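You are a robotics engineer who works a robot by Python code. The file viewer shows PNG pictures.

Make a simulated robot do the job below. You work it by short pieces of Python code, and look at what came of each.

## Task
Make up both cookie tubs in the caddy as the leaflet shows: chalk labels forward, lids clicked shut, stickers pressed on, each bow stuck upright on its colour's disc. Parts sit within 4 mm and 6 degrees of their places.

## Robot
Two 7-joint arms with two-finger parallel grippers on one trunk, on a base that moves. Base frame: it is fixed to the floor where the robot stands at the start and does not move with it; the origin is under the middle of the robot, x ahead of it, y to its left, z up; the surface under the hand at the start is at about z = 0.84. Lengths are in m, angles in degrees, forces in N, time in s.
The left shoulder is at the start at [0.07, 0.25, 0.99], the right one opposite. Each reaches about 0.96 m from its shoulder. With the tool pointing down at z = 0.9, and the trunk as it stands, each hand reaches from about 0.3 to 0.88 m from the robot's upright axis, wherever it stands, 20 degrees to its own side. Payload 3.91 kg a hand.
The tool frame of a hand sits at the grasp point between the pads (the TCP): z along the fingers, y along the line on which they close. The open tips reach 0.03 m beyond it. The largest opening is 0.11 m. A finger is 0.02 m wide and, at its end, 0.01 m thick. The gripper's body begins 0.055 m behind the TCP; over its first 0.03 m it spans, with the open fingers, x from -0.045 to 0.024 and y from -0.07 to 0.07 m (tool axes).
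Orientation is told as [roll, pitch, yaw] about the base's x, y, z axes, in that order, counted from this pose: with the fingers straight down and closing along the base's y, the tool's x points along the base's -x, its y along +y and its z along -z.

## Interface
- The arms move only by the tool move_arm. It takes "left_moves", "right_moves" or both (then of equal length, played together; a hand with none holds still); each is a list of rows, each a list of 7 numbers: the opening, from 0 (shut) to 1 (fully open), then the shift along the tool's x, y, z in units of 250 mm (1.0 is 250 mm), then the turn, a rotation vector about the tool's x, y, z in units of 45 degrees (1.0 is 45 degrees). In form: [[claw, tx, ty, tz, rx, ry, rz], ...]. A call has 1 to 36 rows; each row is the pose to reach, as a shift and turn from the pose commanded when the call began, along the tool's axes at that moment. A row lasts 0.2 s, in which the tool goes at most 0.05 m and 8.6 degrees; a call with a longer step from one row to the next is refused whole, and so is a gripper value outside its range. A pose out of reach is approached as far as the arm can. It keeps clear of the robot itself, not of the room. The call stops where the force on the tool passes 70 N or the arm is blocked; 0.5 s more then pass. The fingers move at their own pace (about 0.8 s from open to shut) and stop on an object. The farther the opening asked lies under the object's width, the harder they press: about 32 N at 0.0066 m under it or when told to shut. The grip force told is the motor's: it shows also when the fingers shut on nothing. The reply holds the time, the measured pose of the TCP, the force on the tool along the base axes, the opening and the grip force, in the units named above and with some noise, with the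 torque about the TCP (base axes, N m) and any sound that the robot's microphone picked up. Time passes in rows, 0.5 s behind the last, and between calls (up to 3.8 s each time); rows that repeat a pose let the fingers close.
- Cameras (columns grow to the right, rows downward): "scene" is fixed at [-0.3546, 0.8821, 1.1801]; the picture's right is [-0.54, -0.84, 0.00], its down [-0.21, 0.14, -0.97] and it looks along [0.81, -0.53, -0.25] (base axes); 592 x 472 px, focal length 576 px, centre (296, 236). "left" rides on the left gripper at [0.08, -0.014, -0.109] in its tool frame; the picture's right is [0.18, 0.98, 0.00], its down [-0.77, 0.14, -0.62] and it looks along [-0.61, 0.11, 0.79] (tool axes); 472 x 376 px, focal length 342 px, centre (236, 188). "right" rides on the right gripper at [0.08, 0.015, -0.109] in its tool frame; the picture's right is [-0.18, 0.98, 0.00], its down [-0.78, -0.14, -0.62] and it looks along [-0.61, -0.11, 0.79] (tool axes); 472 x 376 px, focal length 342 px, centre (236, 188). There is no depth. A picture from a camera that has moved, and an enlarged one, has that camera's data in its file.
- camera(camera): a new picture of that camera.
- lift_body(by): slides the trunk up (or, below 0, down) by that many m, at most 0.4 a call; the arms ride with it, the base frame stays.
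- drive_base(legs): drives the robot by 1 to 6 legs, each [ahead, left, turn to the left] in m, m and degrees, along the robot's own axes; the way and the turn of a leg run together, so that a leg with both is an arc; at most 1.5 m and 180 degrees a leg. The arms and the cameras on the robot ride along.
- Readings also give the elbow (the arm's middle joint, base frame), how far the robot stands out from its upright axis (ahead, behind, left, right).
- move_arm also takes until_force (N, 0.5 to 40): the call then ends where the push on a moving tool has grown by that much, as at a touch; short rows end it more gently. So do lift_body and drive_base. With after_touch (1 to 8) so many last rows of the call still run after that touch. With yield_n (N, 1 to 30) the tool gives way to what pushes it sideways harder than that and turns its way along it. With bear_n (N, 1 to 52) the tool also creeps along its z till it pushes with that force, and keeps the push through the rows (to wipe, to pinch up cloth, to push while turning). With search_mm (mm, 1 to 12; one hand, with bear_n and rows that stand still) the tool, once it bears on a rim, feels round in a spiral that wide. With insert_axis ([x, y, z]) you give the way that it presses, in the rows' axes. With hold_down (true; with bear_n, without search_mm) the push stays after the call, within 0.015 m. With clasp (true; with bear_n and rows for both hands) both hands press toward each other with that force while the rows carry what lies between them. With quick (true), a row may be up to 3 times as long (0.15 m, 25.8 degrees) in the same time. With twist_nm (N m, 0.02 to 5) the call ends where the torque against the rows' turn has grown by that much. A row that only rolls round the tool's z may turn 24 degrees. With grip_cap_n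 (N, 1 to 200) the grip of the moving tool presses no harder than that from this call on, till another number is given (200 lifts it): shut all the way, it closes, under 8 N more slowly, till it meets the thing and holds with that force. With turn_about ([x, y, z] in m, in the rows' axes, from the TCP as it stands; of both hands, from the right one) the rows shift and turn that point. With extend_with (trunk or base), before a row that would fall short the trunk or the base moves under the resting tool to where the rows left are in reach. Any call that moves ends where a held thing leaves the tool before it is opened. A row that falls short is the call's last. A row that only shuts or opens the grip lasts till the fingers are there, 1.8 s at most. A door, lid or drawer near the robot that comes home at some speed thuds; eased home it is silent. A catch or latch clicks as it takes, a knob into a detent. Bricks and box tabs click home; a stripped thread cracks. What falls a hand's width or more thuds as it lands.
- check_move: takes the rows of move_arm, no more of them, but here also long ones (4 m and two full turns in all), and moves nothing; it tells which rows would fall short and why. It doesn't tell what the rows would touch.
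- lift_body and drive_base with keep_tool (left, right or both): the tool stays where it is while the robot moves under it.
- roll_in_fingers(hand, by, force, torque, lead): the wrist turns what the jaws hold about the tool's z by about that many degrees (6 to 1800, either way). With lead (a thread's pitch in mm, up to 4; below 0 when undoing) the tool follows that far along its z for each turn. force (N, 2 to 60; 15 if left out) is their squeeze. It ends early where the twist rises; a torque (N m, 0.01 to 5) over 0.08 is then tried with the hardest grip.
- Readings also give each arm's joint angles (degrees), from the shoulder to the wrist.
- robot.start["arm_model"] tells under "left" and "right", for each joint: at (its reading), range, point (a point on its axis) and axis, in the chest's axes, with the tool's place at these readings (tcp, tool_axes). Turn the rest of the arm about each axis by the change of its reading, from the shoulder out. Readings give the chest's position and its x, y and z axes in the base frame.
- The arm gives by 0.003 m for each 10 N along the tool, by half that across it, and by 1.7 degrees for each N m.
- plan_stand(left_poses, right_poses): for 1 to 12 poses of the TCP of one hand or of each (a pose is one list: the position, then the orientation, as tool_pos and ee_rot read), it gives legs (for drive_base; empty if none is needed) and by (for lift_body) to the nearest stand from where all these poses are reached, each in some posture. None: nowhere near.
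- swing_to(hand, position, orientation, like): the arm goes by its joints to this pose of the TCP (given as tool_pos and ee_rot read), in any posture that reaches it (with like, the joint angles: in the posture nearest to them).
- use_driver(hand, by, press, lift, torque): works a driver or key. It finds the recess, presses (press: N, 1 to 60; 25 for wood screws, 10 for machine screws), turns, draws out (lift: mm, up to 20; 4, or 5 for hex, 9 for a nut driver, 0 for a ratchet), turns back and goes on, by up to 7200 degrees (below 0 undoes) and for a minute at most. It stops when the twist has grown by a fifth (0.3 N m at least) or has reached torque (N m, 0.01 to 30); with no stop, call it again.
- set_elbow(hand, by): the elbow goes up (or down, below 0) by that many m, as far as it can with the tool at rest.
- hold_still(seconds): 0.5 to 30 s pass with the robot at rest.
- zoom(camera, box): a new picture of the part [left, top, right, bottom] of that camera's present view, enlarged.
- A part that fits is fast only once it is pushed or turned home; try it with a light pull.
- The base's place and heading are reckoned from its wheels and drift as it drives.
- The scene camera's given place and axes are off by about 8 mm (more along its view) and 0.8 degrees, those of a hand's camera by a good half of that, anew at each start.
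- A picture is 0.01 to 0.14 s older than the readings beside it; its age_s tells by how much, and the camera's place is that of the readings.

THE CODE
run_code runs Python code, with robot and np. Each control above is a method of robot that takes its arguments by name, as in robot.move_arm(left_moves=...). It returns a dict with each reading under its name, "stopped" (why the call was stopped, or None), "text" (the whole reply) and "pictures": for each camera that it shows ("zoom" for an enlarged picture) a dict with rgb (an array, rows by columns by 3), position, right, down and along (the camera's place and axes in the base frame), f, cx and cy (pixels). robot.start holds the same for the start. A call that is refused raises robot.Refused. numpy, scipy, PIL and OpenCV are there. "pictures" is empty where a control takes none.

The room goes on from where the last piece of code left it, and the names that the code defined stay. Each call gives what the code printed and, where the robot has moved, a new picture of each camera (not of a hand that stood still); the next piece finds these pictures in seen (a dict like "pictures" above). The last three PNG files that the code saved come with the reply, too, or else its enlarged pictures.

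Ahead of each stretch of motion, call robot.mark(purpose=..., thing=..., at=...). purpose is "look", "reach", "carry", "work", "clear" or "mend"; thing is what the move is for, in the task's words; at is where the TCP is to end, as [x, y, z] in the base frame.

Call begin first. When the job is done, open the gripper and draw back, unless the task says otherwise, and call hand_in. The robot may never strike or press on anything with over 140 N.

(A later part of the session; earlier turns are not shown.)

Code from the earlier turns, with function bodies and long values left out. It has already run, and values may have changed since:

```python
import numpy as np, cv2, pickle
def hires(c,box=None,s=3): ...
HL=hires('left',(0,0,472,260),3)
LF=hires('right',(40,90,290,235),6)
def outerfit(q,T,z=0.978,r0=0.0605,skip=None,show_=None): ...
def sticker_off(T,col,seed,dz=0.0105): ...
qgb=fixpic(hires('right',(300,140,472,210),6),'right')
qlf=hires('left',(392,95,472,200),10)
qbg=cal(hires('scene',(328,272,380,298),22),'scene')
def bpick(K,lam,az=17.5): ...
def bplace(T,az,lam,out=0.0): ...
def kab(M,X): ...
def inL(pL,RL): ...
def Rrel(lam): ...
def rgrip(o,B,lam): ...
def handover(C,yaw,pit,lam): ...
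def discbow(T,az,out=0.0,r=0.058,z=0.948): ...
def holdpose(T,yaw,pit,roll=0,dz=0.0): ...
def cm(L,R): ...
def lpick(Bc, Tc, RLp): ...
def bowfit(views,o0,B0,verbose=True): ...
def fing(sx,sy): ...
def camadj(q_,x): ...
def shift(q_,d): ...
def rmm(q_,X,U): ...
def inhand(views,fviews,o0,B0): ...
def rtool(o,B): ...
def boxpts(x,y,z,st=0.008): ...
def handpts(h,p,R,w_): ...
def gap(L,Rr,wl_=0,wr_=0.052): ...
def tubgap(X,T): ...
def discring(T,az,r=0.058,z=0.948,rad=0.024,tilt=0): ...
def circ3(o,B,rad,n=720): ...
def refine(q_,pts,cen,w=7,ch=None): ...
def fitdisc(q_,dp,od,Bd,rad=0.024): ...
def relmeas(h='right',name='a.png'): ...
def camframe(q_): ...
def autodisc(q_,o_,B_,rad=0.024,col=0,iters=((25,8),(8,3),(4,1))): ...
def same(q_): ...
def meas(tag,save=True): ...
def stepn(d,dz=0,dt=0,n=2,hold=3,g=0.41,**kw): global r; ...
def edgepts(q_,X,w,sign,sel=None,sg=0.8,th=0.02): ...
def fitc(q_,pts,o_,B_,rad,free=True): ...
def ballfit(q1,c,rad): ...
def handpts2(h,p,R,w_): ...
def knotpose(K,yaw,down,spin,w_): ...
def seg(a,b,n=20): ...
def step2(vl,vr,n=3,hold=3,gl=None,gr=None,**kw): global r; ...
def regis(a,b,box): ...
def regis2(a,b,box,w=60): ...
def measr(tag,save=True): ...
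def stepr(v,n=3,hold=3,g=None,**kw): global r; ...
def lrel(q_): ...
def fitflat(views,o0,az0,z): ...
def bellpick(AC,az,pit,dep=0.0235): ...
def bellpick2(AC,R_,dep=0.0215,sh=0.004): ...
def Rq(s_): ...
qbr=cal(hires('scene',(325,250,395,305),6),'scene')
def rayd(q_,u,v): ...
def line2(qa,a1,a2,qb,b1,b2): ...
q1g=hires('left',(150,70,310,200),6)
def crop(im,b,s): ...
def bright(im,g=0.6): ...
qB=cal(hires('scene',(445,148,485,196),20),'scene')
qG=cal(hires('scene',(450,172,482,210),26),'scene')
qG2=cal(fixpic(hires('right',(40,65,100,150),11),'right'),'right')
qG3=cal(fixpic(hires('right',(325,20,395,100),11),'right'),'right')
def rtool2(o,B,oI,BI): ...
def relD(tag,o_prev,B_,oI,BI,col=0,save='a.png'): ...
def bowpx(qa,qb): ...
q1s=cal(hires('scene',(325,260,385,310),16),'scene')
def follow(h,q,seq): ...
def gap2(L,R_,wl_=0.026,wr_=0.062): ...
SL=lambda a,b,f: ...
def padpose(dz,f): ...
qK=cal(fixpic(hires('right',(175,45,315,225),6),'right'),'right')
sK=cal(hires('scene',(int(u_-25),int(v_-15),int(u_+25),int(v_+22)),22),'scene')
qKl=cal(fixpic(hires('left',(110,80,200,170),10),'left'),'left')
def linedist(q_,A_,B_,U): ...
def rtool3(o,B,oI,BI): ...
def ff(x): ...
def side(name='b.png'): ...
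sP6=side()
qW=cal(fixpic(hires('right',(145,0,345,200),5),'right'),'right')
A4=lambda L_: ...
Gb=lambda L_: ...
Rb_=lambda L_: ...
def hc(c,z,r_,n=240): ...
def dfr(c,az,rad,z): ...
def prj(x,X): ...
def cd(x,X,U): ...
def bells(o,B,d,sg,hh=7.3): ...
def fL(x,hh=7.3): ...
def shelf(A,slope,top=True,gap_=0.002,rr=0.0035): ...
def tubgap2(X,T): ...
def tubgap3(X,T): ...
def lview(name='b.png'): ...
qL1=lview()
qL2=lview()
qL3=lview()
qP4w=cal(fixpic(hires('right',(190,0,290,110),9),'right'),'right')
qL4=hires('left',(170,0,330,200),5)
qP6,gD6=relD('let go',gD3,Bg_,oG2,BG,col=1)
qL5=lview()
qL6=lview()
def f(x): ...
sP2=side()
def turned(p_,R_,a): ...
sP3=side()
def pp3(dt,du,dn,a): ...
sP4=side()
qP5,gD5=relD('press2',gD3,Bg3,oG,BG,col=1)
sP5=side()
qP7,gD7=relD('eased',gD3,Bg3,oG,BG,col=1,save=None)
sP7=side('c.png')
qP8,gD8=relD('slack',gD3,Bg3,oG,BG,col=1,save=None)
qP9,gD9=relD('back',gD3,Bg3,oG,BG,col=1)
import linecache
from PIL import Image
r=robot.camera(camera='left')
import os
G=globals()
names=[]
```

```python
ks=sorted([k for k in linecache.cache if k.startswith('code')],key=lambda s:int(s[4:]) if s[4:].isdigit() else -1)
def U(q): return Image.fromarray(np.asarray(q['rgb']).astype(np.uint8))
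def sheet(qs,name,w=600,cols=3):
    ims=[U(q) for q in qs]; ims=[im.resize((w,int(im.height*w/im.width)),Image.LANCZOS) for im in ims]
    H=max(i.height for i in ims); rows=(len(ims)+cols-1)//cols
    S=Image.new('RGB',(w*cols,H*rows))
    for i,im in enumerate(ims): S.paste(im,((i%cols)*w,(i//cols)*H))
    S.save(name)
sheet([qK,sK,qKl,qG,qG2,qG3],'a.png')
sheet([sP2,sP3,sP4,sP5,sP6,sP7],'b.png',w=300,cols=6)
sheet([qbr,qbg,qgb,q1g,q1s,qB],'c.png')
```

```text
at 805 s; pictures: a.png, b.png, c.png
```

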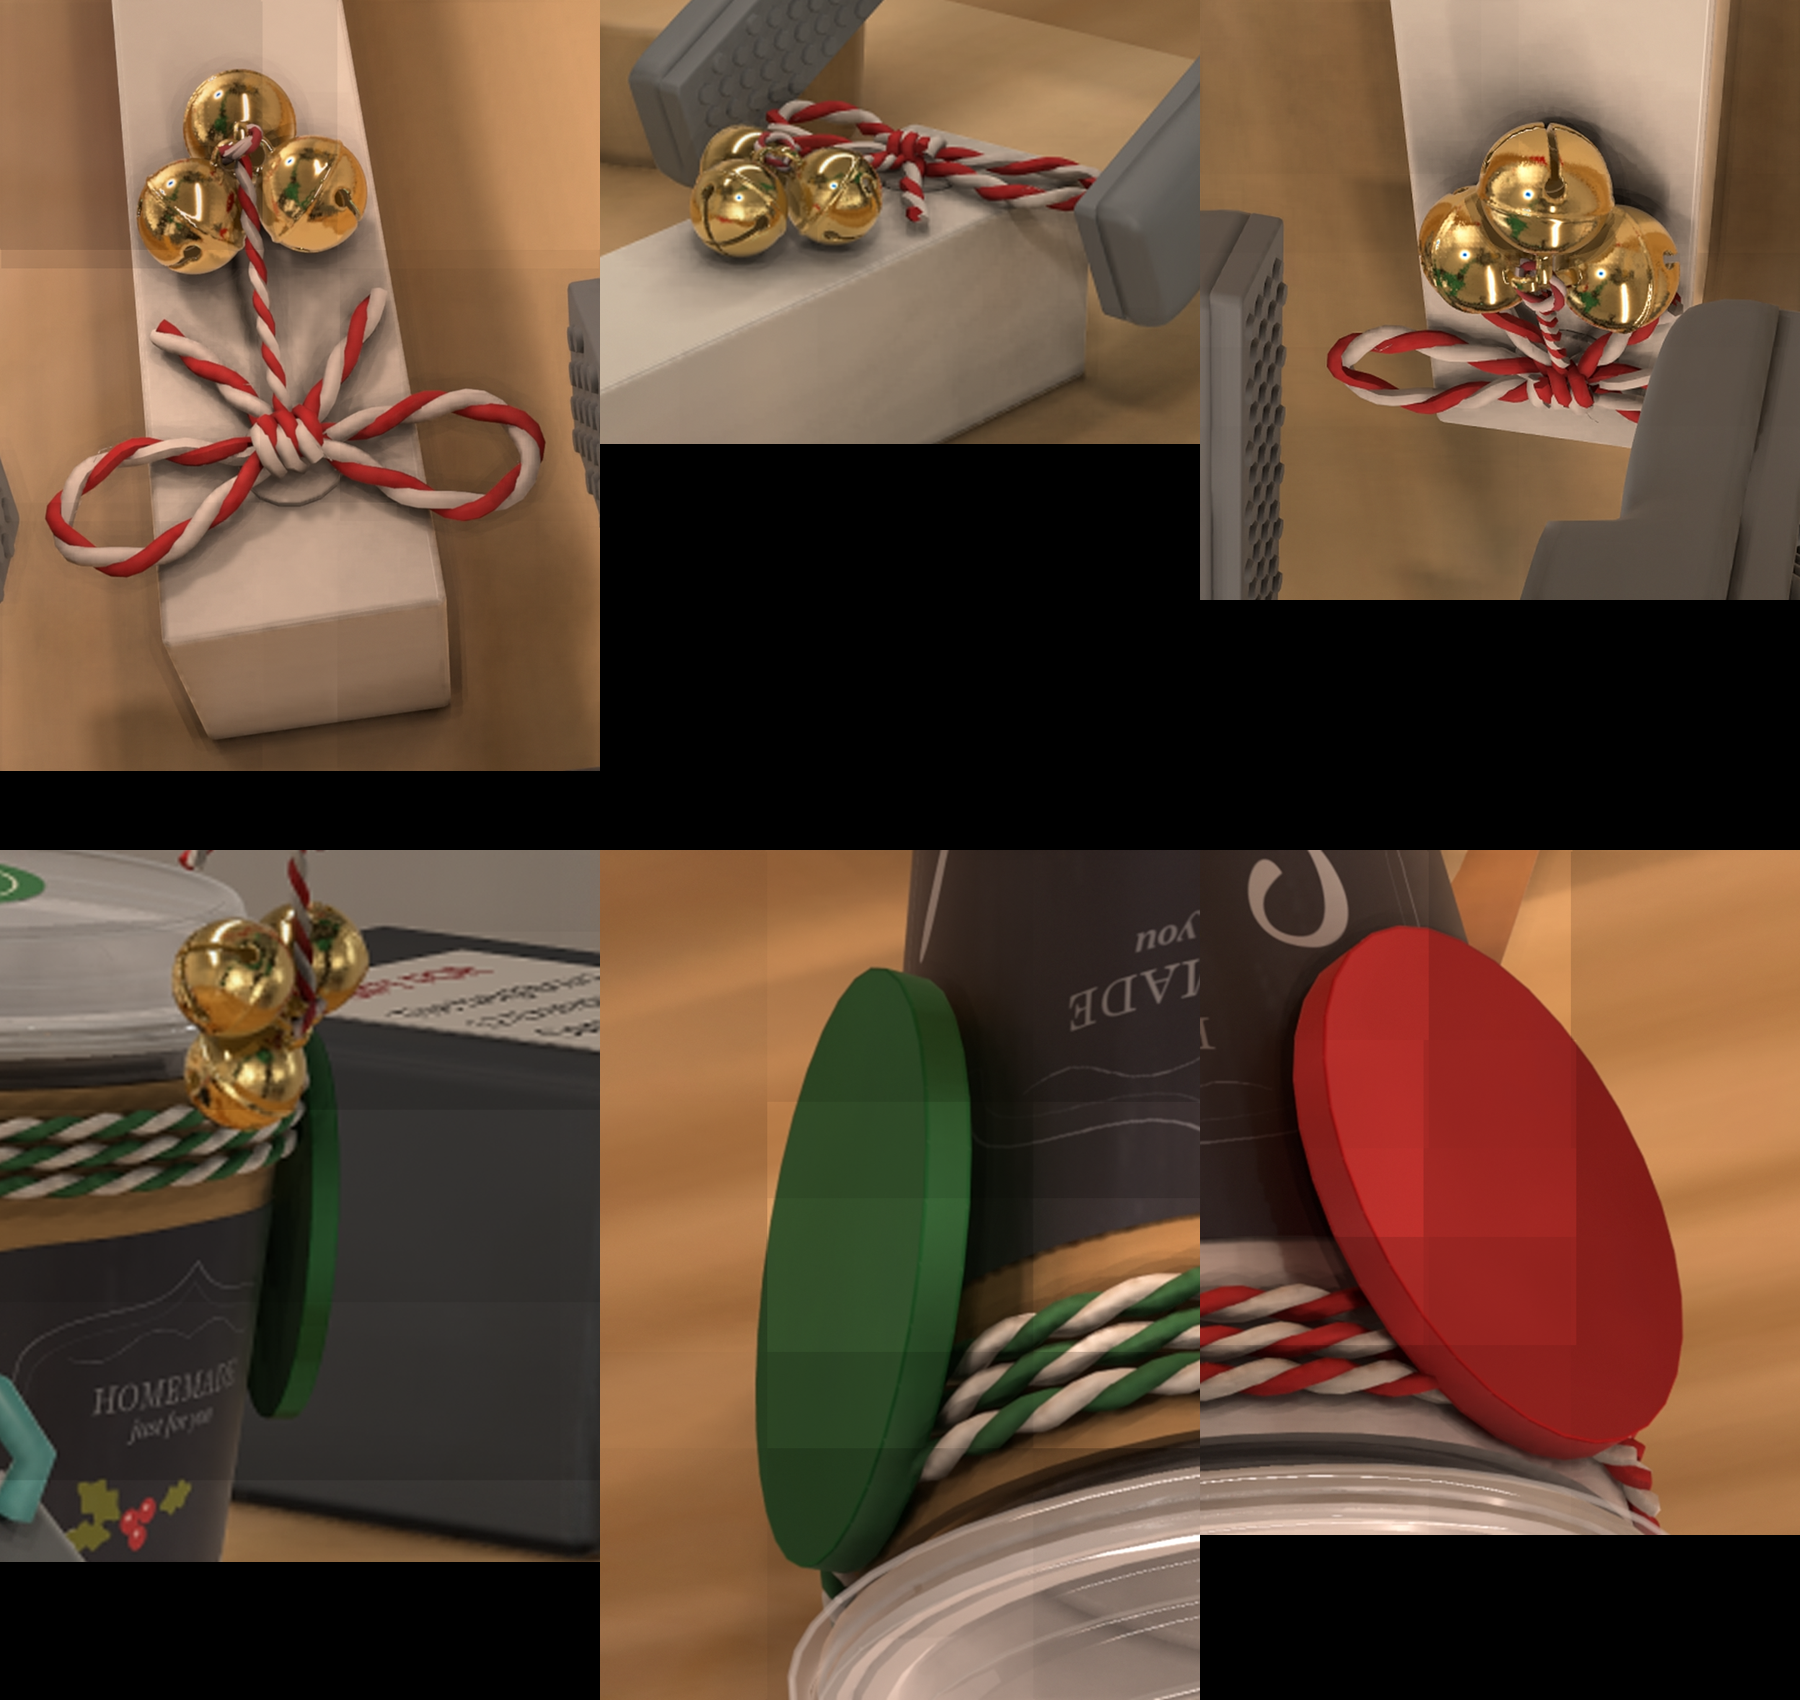

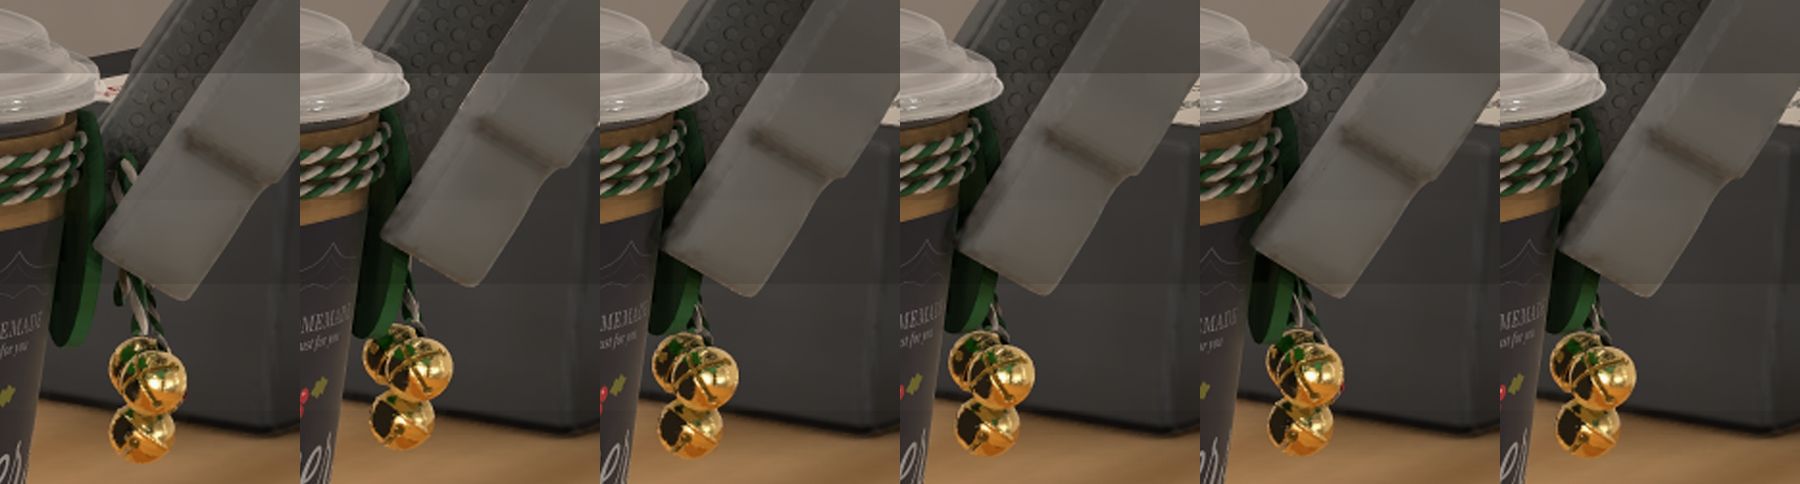

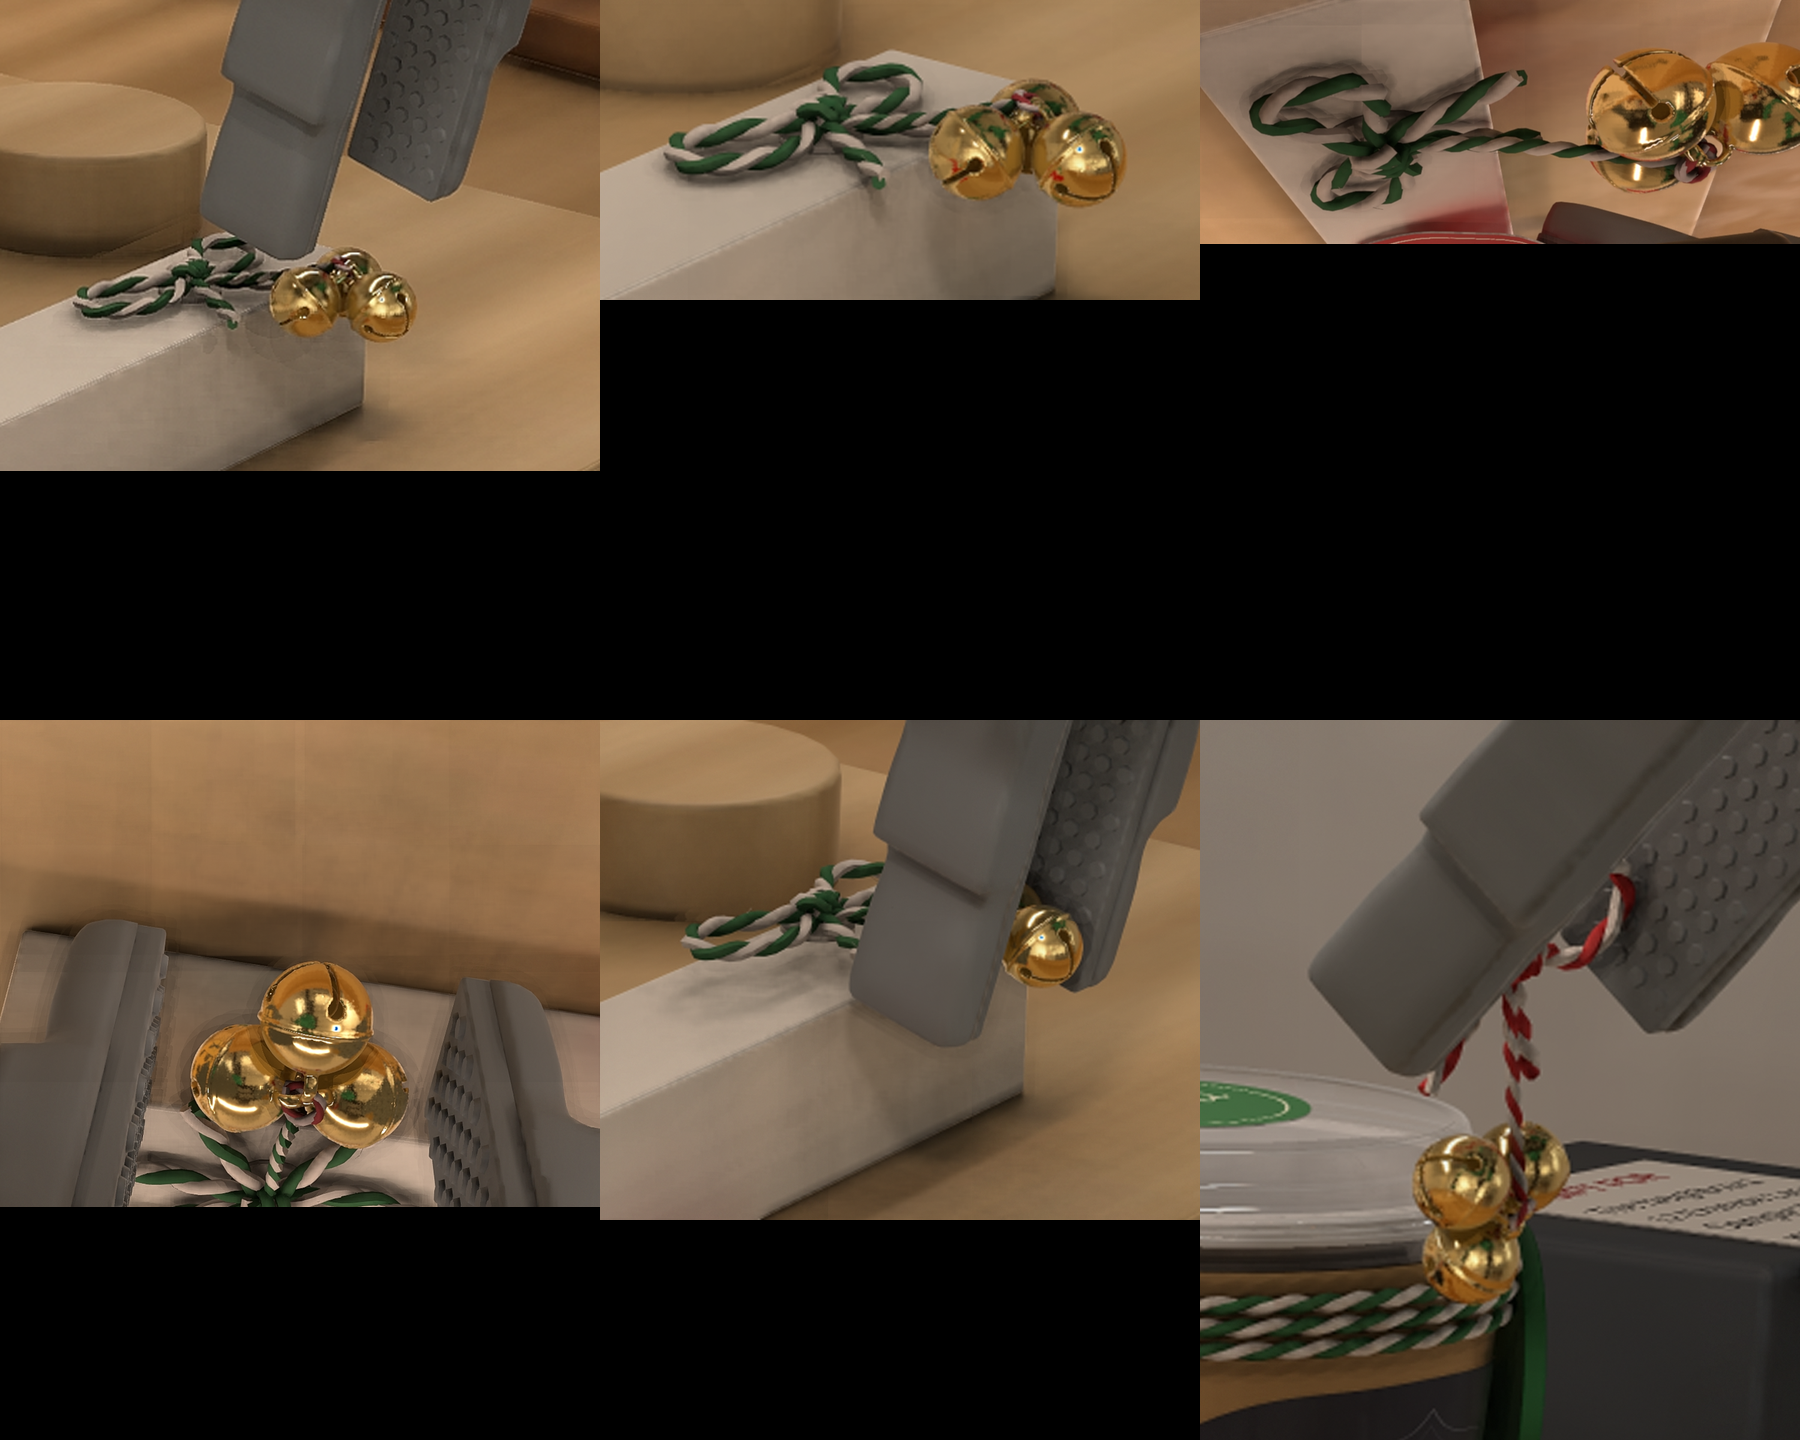

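```python
sheet([qL1,qL2,qL3,qL4,qL5,qL6],'a.png',w=500,cols=3)
sheet([qP5,qP6,qP7,qP8,qP9,qW],'b.png',w=500,cols=3)
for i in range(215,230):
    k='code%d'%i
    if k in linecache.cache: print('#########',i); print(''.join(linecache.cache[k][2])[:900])
```

```text
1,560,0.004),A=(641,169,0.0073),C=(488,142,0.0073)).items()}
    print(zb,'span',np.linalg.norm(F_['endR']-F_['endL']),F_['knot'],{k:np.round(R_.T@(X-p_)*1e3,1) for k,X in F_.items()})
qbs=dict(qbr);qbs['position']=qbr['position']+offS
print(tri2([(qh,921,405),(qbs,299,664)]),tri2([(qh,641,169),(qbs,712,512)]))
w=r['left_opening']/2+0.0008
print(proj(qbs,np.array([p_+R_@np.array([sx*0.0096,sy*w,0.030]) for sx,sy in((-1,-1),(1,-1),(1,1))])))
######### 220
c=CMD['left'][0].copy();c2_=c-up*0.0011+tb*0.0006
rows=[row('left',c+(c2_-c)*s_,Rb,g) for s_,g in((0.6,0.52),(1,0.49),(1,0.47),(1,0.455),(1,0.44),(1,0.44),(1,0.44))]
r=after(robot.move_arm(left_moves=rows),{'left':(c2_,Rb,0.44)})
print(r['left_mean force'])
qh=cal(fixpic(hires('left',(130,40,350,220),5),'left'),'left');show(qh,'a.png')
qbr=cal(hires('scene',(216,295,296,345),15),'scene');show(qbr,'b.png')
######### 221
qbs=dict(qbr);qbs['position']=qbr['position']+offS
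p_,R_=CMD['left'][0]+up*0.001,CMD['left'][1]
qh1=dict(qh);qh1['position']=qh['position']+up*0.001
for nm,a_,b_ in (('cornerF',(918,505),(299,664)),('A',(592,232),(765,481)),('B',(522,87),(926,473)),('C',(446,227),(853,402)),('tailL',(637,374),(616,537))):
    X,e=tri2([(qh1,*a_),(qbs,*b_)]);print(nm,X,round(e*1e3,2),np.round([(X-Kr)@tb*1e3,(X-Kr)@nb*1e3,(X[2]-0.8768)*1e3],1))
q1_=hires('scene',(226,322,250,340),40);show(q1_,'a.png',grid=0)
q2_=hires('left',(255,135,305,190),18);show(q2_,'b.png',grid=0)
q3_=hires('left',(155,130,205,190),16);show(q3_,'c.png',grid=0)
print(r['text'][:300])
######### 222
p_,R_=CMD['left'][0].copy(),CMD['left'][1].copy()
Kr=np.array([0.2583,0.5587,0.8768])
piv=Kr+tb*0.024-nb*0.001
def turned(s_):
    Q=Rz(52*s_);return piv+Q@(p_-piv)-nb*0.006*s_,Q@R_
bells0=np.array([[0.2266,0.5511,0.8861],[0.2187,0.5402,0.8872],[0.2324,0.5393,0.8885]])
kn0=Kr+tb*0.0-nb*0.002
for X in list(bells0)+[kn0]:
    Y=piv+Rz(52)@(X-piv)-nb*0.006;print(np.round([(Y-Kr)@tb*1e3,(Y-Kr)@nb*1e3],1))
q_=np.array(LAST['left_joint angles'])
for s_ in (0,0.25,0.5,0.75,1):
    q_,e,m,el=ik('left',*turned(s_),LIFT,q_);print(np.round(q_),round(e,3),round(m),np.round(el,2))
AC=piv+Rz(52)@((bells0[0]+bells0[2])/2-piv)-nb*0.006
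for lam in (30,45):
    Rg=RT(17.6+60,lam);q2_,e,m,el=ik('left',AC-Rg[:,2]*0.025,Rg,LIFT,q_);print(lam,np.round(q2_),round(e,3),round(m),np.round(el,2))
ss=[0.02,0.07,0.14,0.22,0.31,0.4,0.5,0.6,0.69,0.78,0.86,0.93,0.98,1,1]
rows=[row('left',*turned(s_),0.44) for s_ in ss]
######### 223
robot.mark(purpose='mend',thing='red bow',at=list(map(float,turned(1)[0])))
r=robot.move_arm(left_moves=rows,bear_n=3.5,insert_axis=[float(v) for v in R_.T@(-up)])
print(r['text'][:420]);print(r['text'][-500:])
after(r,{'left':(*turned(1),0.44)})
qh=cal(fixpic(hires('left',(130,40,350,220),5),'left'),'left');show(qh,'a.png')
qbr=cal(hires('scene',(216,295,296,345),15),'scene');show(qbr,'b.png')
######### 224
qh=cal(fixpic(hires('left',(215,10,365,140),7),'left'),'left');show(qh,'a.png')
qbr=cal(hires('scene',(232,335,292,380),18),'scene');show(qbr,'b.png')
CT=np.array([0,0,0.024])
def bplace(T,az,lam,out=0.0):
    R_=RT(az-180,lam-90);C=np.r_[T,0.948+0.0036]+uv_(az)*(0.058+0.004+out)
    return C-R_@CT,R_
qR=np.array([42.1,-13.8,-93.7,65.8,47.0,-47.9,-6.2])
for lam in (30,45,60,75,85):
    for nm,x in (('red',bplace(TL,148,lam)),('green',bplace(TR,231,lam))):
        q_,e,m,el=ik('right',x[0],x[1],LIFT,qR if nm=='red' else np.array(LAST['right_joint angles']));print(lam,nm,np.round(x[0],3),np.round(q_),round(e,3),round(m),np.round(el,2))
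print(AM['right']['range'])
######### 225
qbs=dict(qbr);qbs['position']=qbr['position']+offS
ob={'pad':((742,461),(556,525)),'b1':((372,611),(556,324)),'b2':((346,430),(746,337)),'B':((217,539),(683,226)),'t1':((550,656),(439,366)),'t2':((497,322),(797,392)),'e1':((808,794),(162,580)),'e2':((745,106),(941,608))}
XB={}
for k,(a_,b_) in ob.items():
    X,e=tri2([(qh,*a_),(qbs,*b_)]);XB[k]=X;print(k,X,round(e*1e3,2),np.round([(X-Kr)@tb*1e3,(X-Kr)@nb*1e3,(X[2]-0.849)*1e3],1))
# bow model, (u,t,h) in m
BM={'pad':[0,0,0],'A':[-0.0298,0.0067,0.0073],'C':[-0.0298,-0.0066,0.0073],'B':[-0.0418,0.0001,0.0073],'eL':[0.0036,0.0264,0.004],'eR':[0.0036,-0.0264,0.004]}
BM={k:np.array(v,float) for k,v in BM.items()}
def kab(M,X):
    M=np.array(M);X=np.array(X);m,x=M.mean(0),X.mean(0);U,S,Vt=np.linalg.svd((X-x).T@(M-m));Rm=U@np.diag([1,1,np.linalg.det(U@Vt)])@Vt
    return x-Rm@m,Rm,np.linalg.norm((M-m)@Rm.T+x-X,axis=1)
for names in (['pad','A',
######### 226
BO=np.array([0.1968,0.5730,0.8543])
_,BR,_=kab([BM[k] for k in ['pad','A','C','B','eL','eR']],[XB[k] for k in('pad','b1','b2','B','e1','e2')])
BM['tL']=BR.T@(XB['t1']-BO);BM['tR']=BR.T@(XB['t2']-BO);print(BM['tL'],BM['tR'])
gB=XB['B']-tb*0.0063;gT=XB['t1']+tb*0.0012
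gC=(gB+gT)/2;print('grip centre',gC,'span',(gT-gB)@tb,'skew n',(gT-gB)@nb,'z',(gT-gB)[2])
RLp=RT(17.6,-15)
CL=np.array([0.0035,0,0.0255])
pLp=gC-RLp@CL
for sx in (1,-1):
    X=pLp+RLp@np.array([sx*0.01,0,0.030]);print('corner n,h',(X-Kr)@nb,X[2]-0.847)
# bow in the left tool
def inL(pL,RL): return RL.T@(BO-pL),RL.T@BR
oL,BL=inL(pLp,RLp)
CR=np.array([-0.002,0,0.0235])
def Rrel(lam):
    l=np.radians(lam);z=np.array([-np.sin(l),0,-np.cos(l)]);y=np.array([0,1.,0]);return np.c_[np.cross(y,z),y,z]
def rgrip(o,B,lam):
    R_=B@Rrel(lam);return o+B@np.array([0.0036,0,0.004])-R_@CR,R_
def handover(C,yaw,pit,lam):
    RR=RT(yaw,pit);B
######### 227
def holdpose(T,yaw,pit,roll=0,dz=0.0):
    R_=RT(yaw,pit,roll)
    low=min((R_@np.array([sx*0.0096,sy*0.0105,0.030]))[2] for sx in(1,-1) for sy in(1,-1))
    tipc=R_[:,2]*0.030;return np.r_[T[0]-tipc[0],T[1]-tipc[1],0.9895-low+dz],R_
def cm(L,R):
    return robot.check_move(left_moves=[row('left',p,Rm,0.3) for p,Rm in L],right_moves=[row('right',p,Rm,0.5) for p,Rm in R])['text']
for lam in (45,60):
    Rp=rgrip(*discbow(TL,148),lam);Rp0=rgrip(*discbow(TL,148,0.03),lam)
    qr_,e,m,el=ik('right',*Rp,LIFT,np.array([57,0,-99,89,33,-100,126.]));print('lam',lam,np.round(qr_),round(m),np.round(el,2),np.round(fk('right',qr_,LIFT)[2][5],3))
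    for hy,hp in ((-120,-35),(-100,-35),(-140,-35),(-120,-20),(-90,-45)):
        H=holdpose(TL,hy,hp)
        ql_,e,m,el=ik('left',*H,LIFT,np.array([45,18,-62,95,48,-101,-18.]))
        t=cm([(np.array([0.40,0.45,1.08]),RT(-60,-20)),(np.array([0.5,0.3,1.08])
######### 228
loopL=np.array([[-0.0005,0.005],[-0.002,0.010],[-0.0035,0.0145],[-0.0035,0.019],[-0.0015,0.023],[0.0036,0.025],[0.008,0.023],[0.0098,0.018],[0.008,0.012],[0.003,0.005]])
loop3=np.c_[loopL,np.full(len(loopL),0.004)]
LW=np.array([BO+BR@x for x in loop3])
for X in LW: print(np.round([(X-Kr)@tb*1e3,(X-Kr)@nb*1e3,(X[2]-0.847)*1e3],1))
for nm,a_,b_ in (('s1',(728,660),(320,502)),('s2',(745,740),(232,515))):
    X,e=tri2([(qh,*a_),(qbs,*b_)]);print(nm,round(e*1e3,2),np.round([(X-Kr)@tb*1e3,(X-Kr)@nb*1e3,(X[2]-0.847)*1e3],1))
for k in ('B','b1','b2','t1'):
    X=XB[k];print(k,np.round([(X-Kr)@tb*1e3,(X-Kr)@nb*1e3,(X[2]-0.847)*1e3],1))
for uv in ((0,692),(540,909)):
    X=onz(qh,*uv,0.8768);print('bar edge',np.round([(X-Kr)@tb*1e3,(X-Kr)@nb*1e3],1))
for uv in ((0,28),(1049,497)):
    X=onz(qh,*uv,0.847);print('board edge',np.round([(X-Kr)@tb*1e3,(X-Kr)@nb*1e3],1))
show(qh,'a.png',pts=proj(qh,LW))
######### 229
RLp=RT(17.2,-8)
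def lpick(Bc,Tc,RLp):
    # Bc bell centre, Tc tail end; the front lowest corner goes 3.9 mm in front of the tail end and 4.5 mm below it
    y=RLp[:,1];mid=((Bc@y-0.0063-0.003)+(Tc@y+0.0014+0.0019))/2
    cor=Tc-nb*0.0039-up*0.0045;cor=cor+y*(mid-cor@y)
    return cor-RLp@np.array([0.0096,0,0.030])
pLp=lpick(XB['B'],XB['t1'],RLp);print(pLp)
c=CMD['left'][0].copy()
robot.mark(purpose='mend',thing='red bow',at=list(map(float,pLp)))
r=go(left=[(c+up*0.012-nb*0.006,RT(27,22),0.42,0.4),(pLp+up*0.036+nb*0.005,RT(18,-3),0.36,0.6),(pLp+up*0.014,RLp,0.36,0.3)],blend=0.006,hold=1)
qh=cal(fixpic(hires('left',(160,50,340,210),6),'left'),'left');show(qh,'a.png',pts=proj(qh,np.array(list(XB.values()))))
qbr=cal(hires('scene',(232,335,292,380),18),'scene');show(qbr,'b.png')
at 805 s; pictures: a.png, b.png
```

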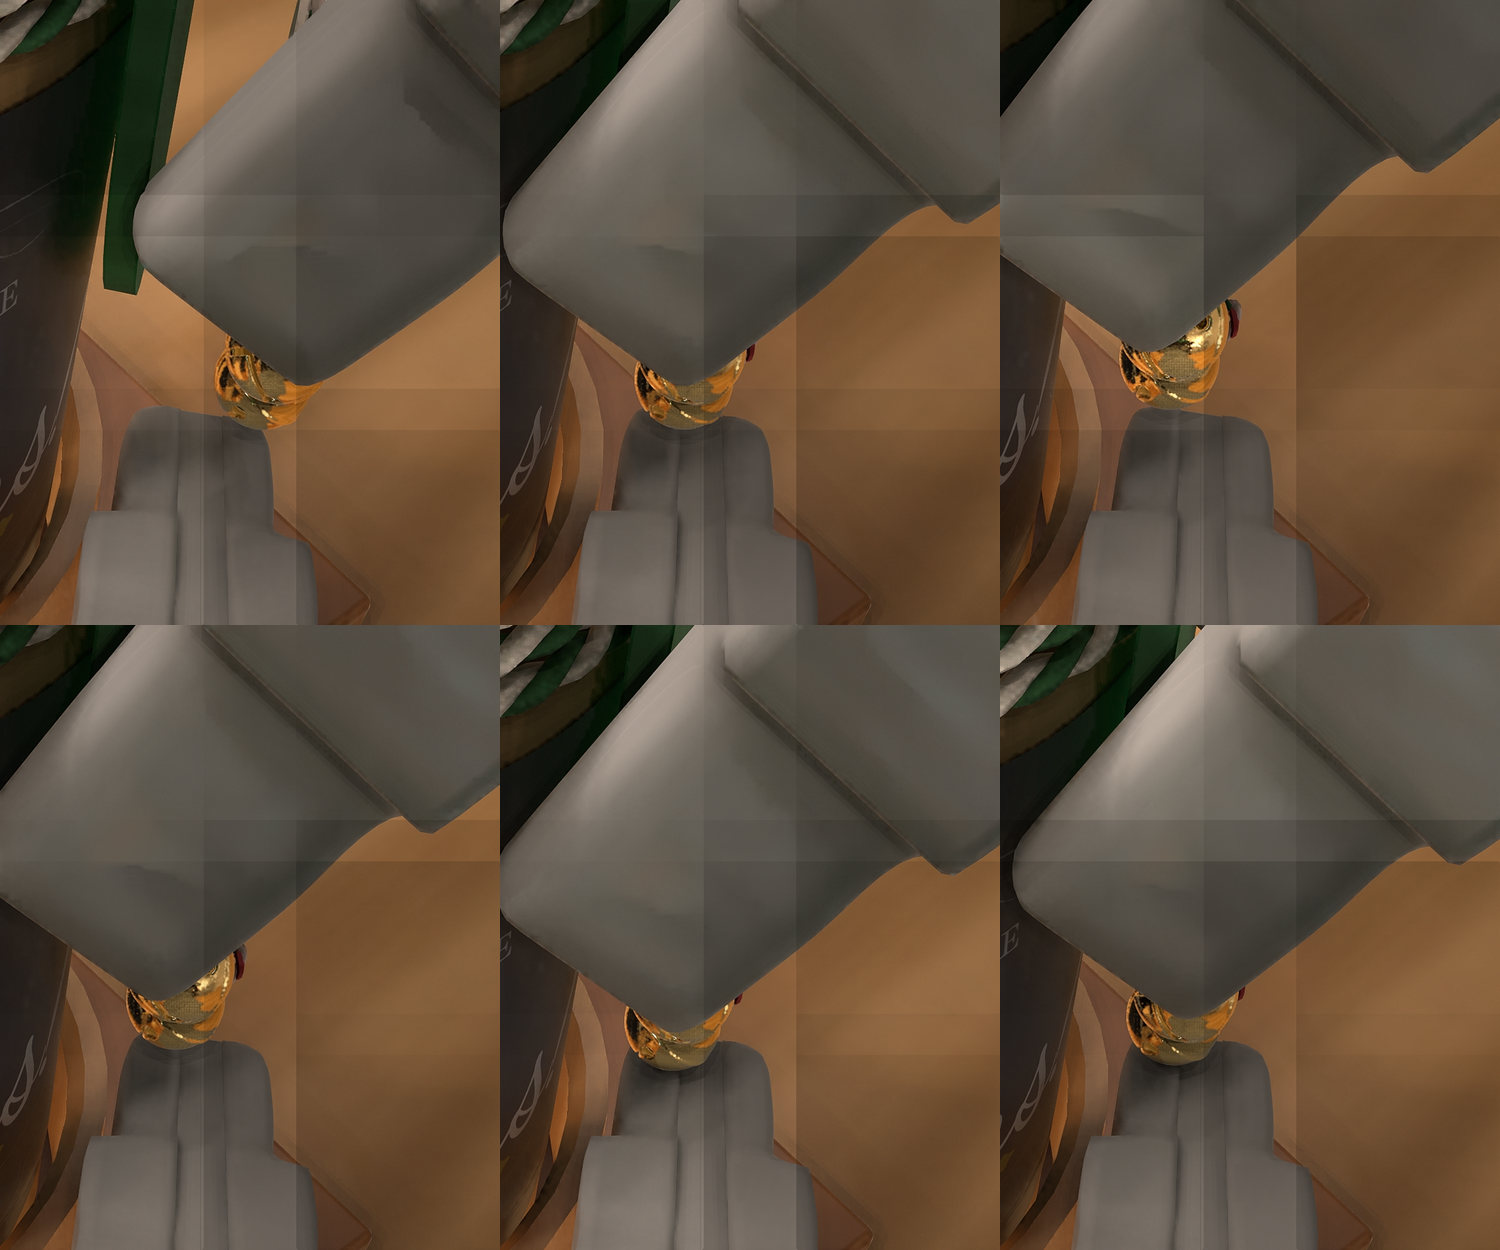

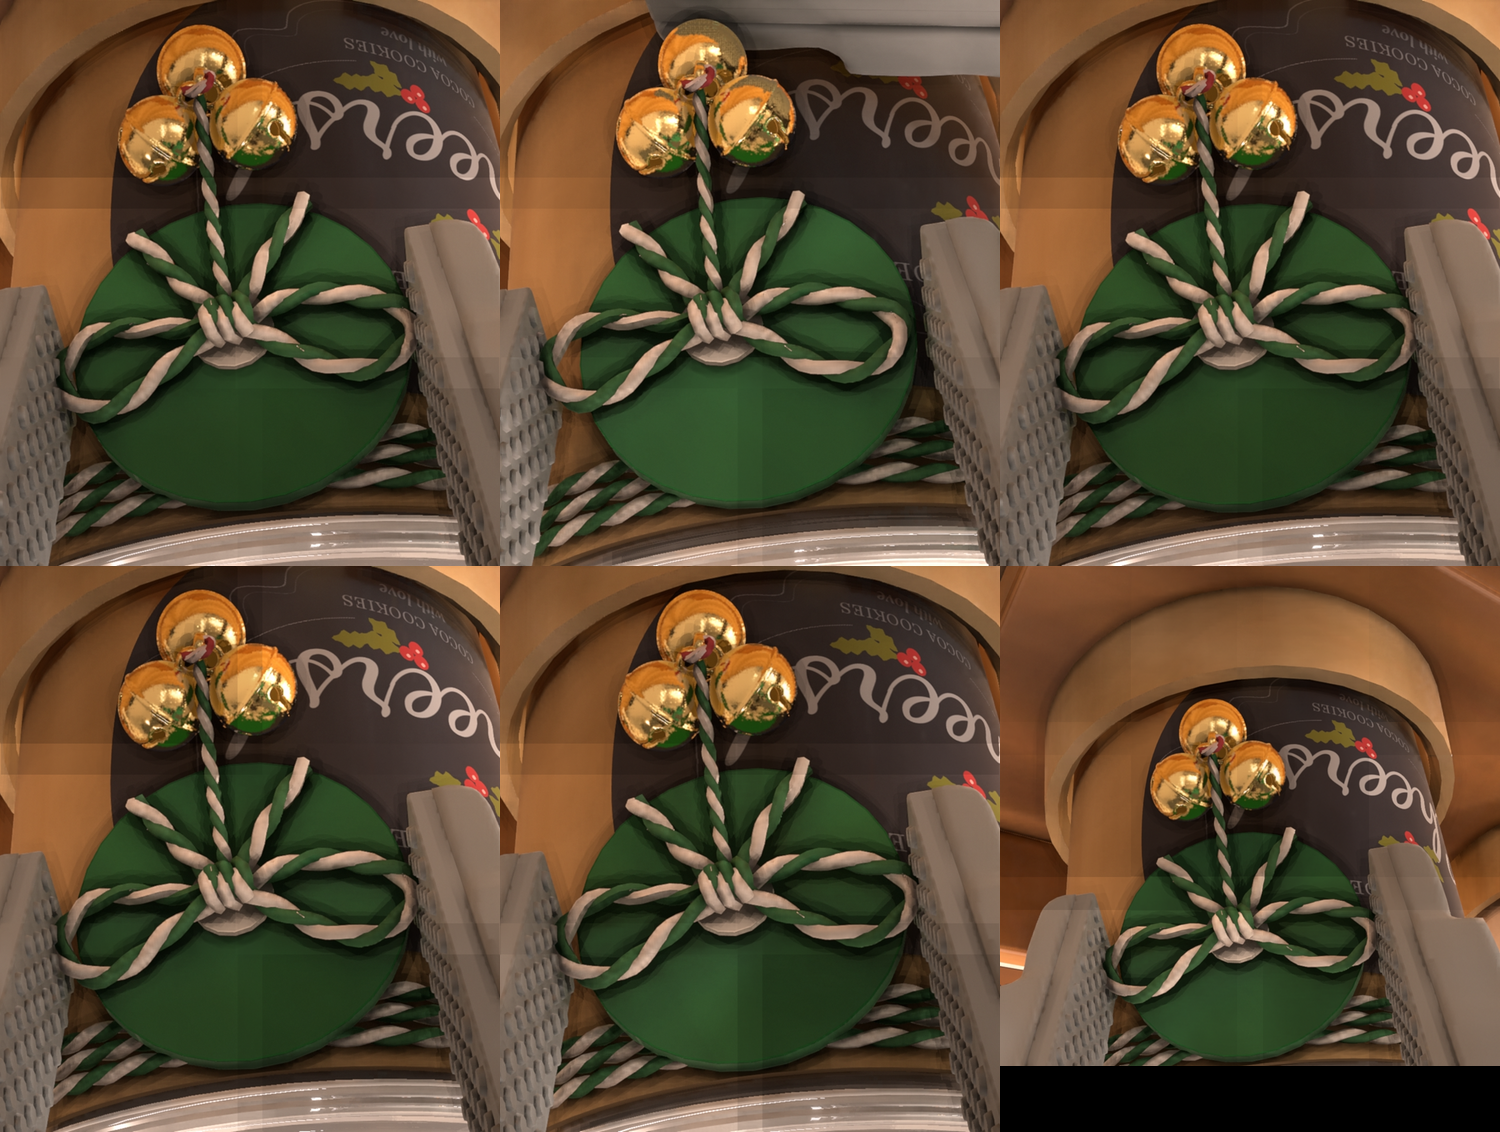

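```python
import inspect
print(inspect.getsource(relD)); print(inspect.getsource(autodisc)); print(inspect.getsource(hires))
for n in ('qP','qP2','qP3','qP4','qP5','qP6','qP7','qP8','qP9','qP4w'):
    q=G[n]; print(n,np.round(q['position'],4),round(q['f']),round(q['cx']),round(q['cy']))
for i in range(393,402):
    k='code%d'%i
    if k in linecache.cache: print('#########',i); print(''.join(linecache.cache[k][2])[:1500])
U(qP4w).save('a.png');U(qP6).save('b.png')
```

```text
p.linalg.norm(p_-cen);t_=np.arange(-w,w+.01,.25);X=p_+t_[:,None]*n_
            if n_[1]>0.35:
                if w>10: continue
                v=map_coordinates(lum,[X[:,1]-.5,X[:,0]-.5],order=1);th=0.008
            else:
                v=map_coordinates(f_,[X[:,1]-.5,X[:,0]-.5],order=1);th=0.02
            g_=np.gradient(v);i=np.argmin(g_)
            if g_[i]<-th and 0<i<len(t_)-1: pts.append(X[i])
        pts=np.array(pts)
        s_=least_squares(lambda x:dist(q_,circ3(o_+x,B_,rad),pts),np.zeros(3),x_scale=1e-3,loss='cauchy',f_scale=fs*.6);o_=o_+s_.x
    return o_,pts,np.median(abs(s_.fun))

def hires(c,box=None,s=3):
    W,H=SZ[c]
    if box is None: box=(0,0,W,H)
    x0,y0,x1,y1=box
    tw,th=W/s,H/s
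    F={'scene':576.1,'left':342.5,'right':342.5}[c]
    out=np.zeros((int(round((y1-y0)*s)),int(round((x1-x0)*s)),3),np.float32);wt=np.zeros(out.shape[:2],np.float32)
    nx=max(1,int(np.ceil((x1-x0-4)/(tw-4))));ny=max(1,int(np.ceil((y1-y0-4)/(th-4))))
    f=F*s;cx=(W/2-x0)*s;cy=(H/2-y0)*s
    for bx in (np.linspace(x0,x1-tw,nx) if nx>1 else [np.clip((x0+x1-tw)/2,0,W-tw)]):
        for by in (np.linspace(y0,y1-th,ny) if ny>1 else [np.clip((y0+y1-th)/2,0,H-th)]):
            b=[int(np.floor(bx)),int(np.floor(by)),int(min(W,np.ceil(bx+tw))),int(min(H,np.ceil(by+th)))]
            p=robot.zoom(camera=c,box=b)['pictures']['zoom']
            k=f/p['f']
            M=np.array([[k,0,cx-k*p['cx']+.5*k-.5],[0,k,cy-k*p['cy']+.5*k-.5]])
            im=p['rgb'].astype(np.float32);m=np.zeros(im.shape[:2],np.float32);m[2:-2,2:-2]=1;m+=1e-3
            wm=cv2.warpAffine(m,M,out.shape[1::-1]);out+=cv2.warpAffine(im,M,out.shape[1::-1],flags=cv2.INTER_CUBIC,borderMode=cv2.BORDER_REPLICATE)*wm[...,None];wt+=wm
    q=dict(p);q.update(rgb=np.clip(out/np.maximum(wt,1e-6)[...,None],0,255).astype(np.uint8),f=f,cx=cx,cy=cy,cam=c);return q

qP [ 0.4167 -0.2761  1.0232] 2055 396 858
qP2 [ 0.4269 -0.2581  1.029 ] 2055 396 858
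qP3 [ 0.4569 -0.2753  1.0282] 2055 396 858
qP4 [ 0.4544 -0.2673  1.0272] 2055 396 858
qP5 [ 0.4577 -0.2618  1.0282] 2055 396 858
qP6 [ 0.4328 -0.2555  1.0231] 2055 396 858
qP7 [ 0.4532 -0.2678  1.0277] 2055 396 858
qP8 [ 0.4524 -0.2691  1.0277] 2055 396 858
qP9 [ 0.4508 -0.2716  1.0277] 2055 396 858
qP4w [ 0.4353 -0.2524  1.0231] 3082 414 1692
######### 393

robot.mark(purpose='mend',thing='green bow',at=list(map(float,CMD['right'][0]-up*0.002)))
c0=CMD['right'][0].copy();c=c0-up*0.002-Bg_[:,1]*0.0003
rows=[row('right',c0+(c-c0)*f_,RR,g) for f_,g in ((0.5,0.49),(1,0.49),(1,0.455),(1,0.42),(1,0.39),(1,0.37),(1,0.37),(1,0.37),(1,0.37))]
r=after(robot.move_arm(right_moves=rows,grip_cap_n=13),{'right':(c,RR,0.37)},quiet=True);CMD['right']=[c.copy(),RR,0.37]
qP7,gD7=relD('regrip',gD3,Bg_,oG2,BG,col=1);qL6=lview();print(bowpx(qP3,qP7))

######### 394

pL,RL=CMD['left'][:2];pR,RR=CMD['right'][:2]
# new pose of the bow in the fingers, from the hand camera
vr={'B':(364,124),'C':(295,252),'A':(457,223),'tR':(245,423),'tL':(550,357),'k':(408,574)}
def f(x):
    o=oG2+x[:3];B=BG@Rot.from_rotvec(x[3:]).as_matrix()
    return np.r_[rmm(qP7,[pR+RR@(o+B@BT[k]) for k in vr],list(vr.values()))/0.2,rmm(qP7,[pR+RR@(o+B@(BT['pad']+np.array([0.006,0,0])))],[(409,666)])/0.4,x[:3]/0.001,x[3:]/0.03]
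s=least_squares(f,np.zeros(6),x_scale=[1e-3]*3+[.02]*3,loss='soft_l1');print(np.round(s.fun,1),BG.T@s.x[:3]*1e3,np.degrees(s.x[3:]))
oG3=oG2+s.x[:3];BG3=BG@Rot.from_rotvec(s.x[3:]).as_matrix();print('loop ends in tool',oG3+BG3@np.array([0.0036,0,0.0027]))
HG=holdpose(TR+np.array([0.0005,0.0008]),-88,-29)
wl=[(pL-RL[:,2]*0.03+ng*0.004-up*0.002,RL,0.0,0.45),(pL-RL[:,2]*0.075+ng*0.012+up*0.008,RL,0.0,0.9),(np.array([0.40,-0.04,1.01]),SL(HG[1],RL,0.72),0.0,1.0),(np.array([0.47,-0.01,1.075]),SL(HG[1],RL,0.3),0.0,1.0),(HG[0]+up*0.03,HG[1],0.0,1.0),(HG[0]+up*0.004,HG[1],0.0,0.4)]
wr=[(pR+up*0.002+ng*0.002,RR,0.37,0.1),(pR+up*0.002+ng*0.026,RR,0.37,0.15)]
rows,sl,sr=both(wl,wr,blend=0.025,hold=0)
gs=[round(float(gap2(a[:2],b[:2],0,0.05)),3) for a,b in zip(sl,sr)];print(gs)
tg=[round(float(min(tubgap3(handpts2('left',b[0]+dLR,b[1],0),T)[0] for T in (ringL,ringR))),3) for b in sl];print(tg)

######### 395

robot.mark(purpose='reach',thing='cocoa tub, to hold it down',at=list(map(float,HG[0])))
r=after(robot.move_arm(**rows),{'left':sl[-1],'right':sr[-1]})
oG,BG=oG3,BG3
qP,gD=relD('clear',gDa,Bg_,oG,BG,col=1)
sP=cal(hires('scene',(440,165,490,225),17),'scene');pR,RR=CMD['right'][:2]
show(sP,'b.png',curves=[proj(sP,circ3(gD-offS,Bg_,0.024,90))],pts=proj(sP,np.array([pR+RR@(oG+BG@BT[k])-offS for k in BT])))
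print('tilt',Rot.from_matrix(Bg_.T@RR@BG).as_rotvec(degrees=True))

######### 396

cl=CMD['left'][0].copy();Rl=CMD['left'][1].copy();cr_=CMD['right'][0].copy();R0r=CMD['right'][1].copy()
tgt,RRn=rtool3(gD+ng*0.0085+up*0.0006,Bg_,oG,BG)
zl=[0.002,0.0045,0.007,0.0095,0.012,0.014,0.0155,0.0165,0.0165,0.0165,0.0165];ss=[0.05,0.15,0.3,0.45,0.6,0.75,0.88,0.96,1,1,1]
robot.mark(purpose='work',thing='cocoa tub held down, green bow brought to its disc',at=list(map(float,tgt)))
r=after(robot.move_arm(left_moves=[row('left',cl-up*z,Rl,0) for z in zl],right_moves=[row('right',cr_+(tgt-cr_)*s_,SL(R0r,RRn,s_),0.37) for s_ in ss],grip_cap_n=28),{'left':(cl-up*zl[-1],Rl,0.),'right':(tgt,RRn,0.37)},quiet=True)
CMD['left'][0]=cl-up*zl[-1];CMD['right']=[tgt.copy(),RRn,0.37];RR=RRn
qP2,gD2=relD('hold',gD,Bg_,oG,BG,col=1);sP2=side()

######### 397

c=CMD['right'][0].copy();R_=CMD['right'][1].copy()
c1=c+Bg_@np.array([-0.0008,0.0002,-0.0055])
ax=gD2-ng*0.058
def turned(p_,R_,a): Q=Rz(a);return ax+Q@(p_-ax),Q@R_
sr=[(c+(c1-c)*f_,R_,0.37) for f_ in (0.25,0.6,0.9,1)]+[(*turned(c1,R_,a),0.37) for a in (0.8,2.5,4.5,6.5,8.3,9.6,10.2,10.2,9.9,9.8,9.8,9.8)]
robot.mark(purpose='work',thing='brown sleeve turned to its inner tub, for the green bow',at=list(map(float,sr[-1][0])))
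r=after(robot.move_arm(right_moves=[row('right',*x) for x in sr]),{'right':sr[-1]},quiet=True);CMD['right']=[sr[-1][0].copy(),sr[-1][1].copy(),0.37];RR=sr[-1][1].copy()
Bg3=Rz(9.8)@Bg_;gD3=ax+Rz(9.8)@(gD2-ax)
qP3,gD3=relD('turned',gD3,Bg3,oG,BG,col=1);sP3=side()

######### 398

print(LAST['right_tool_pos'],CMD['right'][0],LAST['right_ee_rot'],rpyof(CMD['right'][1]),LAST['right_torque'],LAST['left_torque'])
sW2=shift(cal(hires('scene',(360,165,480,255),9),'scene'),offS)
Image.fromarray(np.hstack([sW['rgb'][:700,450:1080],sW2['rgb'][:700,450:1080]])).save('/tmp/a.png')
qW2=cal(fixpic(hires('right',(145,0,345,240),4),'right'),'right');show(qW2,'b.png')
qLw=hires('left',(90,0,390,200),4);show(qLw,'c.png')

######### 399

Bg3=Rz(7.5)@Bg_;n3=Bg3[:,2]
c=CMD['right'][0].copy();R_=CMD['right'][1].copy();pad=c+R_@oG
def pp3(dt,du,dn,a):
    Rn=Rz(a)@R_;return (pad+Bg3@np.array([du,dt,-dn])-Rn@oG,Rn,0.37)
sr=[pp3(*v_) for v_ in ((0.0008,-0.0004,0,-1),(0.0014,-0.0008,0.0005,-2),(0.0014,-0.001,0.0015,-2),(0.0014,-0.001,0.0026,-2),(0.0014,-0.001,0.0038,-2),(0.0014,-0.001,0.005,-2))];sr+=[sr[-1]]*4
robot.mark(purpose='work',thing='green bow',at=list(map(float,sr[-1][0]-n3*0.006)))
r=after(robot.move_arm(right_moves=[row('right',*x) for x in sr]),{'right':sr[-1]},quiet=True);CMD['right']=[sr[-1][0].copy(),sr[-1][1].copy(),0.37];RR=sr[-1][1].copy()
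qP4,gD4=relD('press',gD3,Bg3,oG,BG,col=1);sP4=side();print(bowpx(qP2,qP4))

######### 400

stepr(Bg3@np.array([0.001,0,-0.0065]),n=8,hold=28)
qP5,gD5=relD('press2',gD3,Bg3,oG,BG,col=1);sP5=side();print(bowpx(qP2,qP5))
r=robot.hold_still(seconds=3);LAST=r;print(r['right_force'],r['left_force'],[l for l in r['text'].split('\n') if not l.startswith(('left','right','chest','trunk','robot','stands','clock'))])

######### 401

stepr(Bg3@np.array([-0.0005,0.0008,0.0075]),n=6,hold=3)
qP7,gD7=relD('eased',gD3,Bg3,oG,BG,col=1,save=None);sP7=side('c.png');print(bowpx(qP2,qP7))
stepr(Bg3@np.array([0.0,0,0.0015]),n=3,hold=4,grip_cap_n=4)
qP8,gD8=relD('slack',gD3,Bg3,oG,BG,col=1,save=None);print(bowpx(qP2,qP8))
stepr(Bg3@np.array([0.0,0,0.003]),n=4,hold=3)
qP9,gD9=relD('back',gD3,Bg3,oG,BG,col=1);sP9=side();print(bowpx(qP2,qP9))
at 805 s; pictures: a.png, b.png
```

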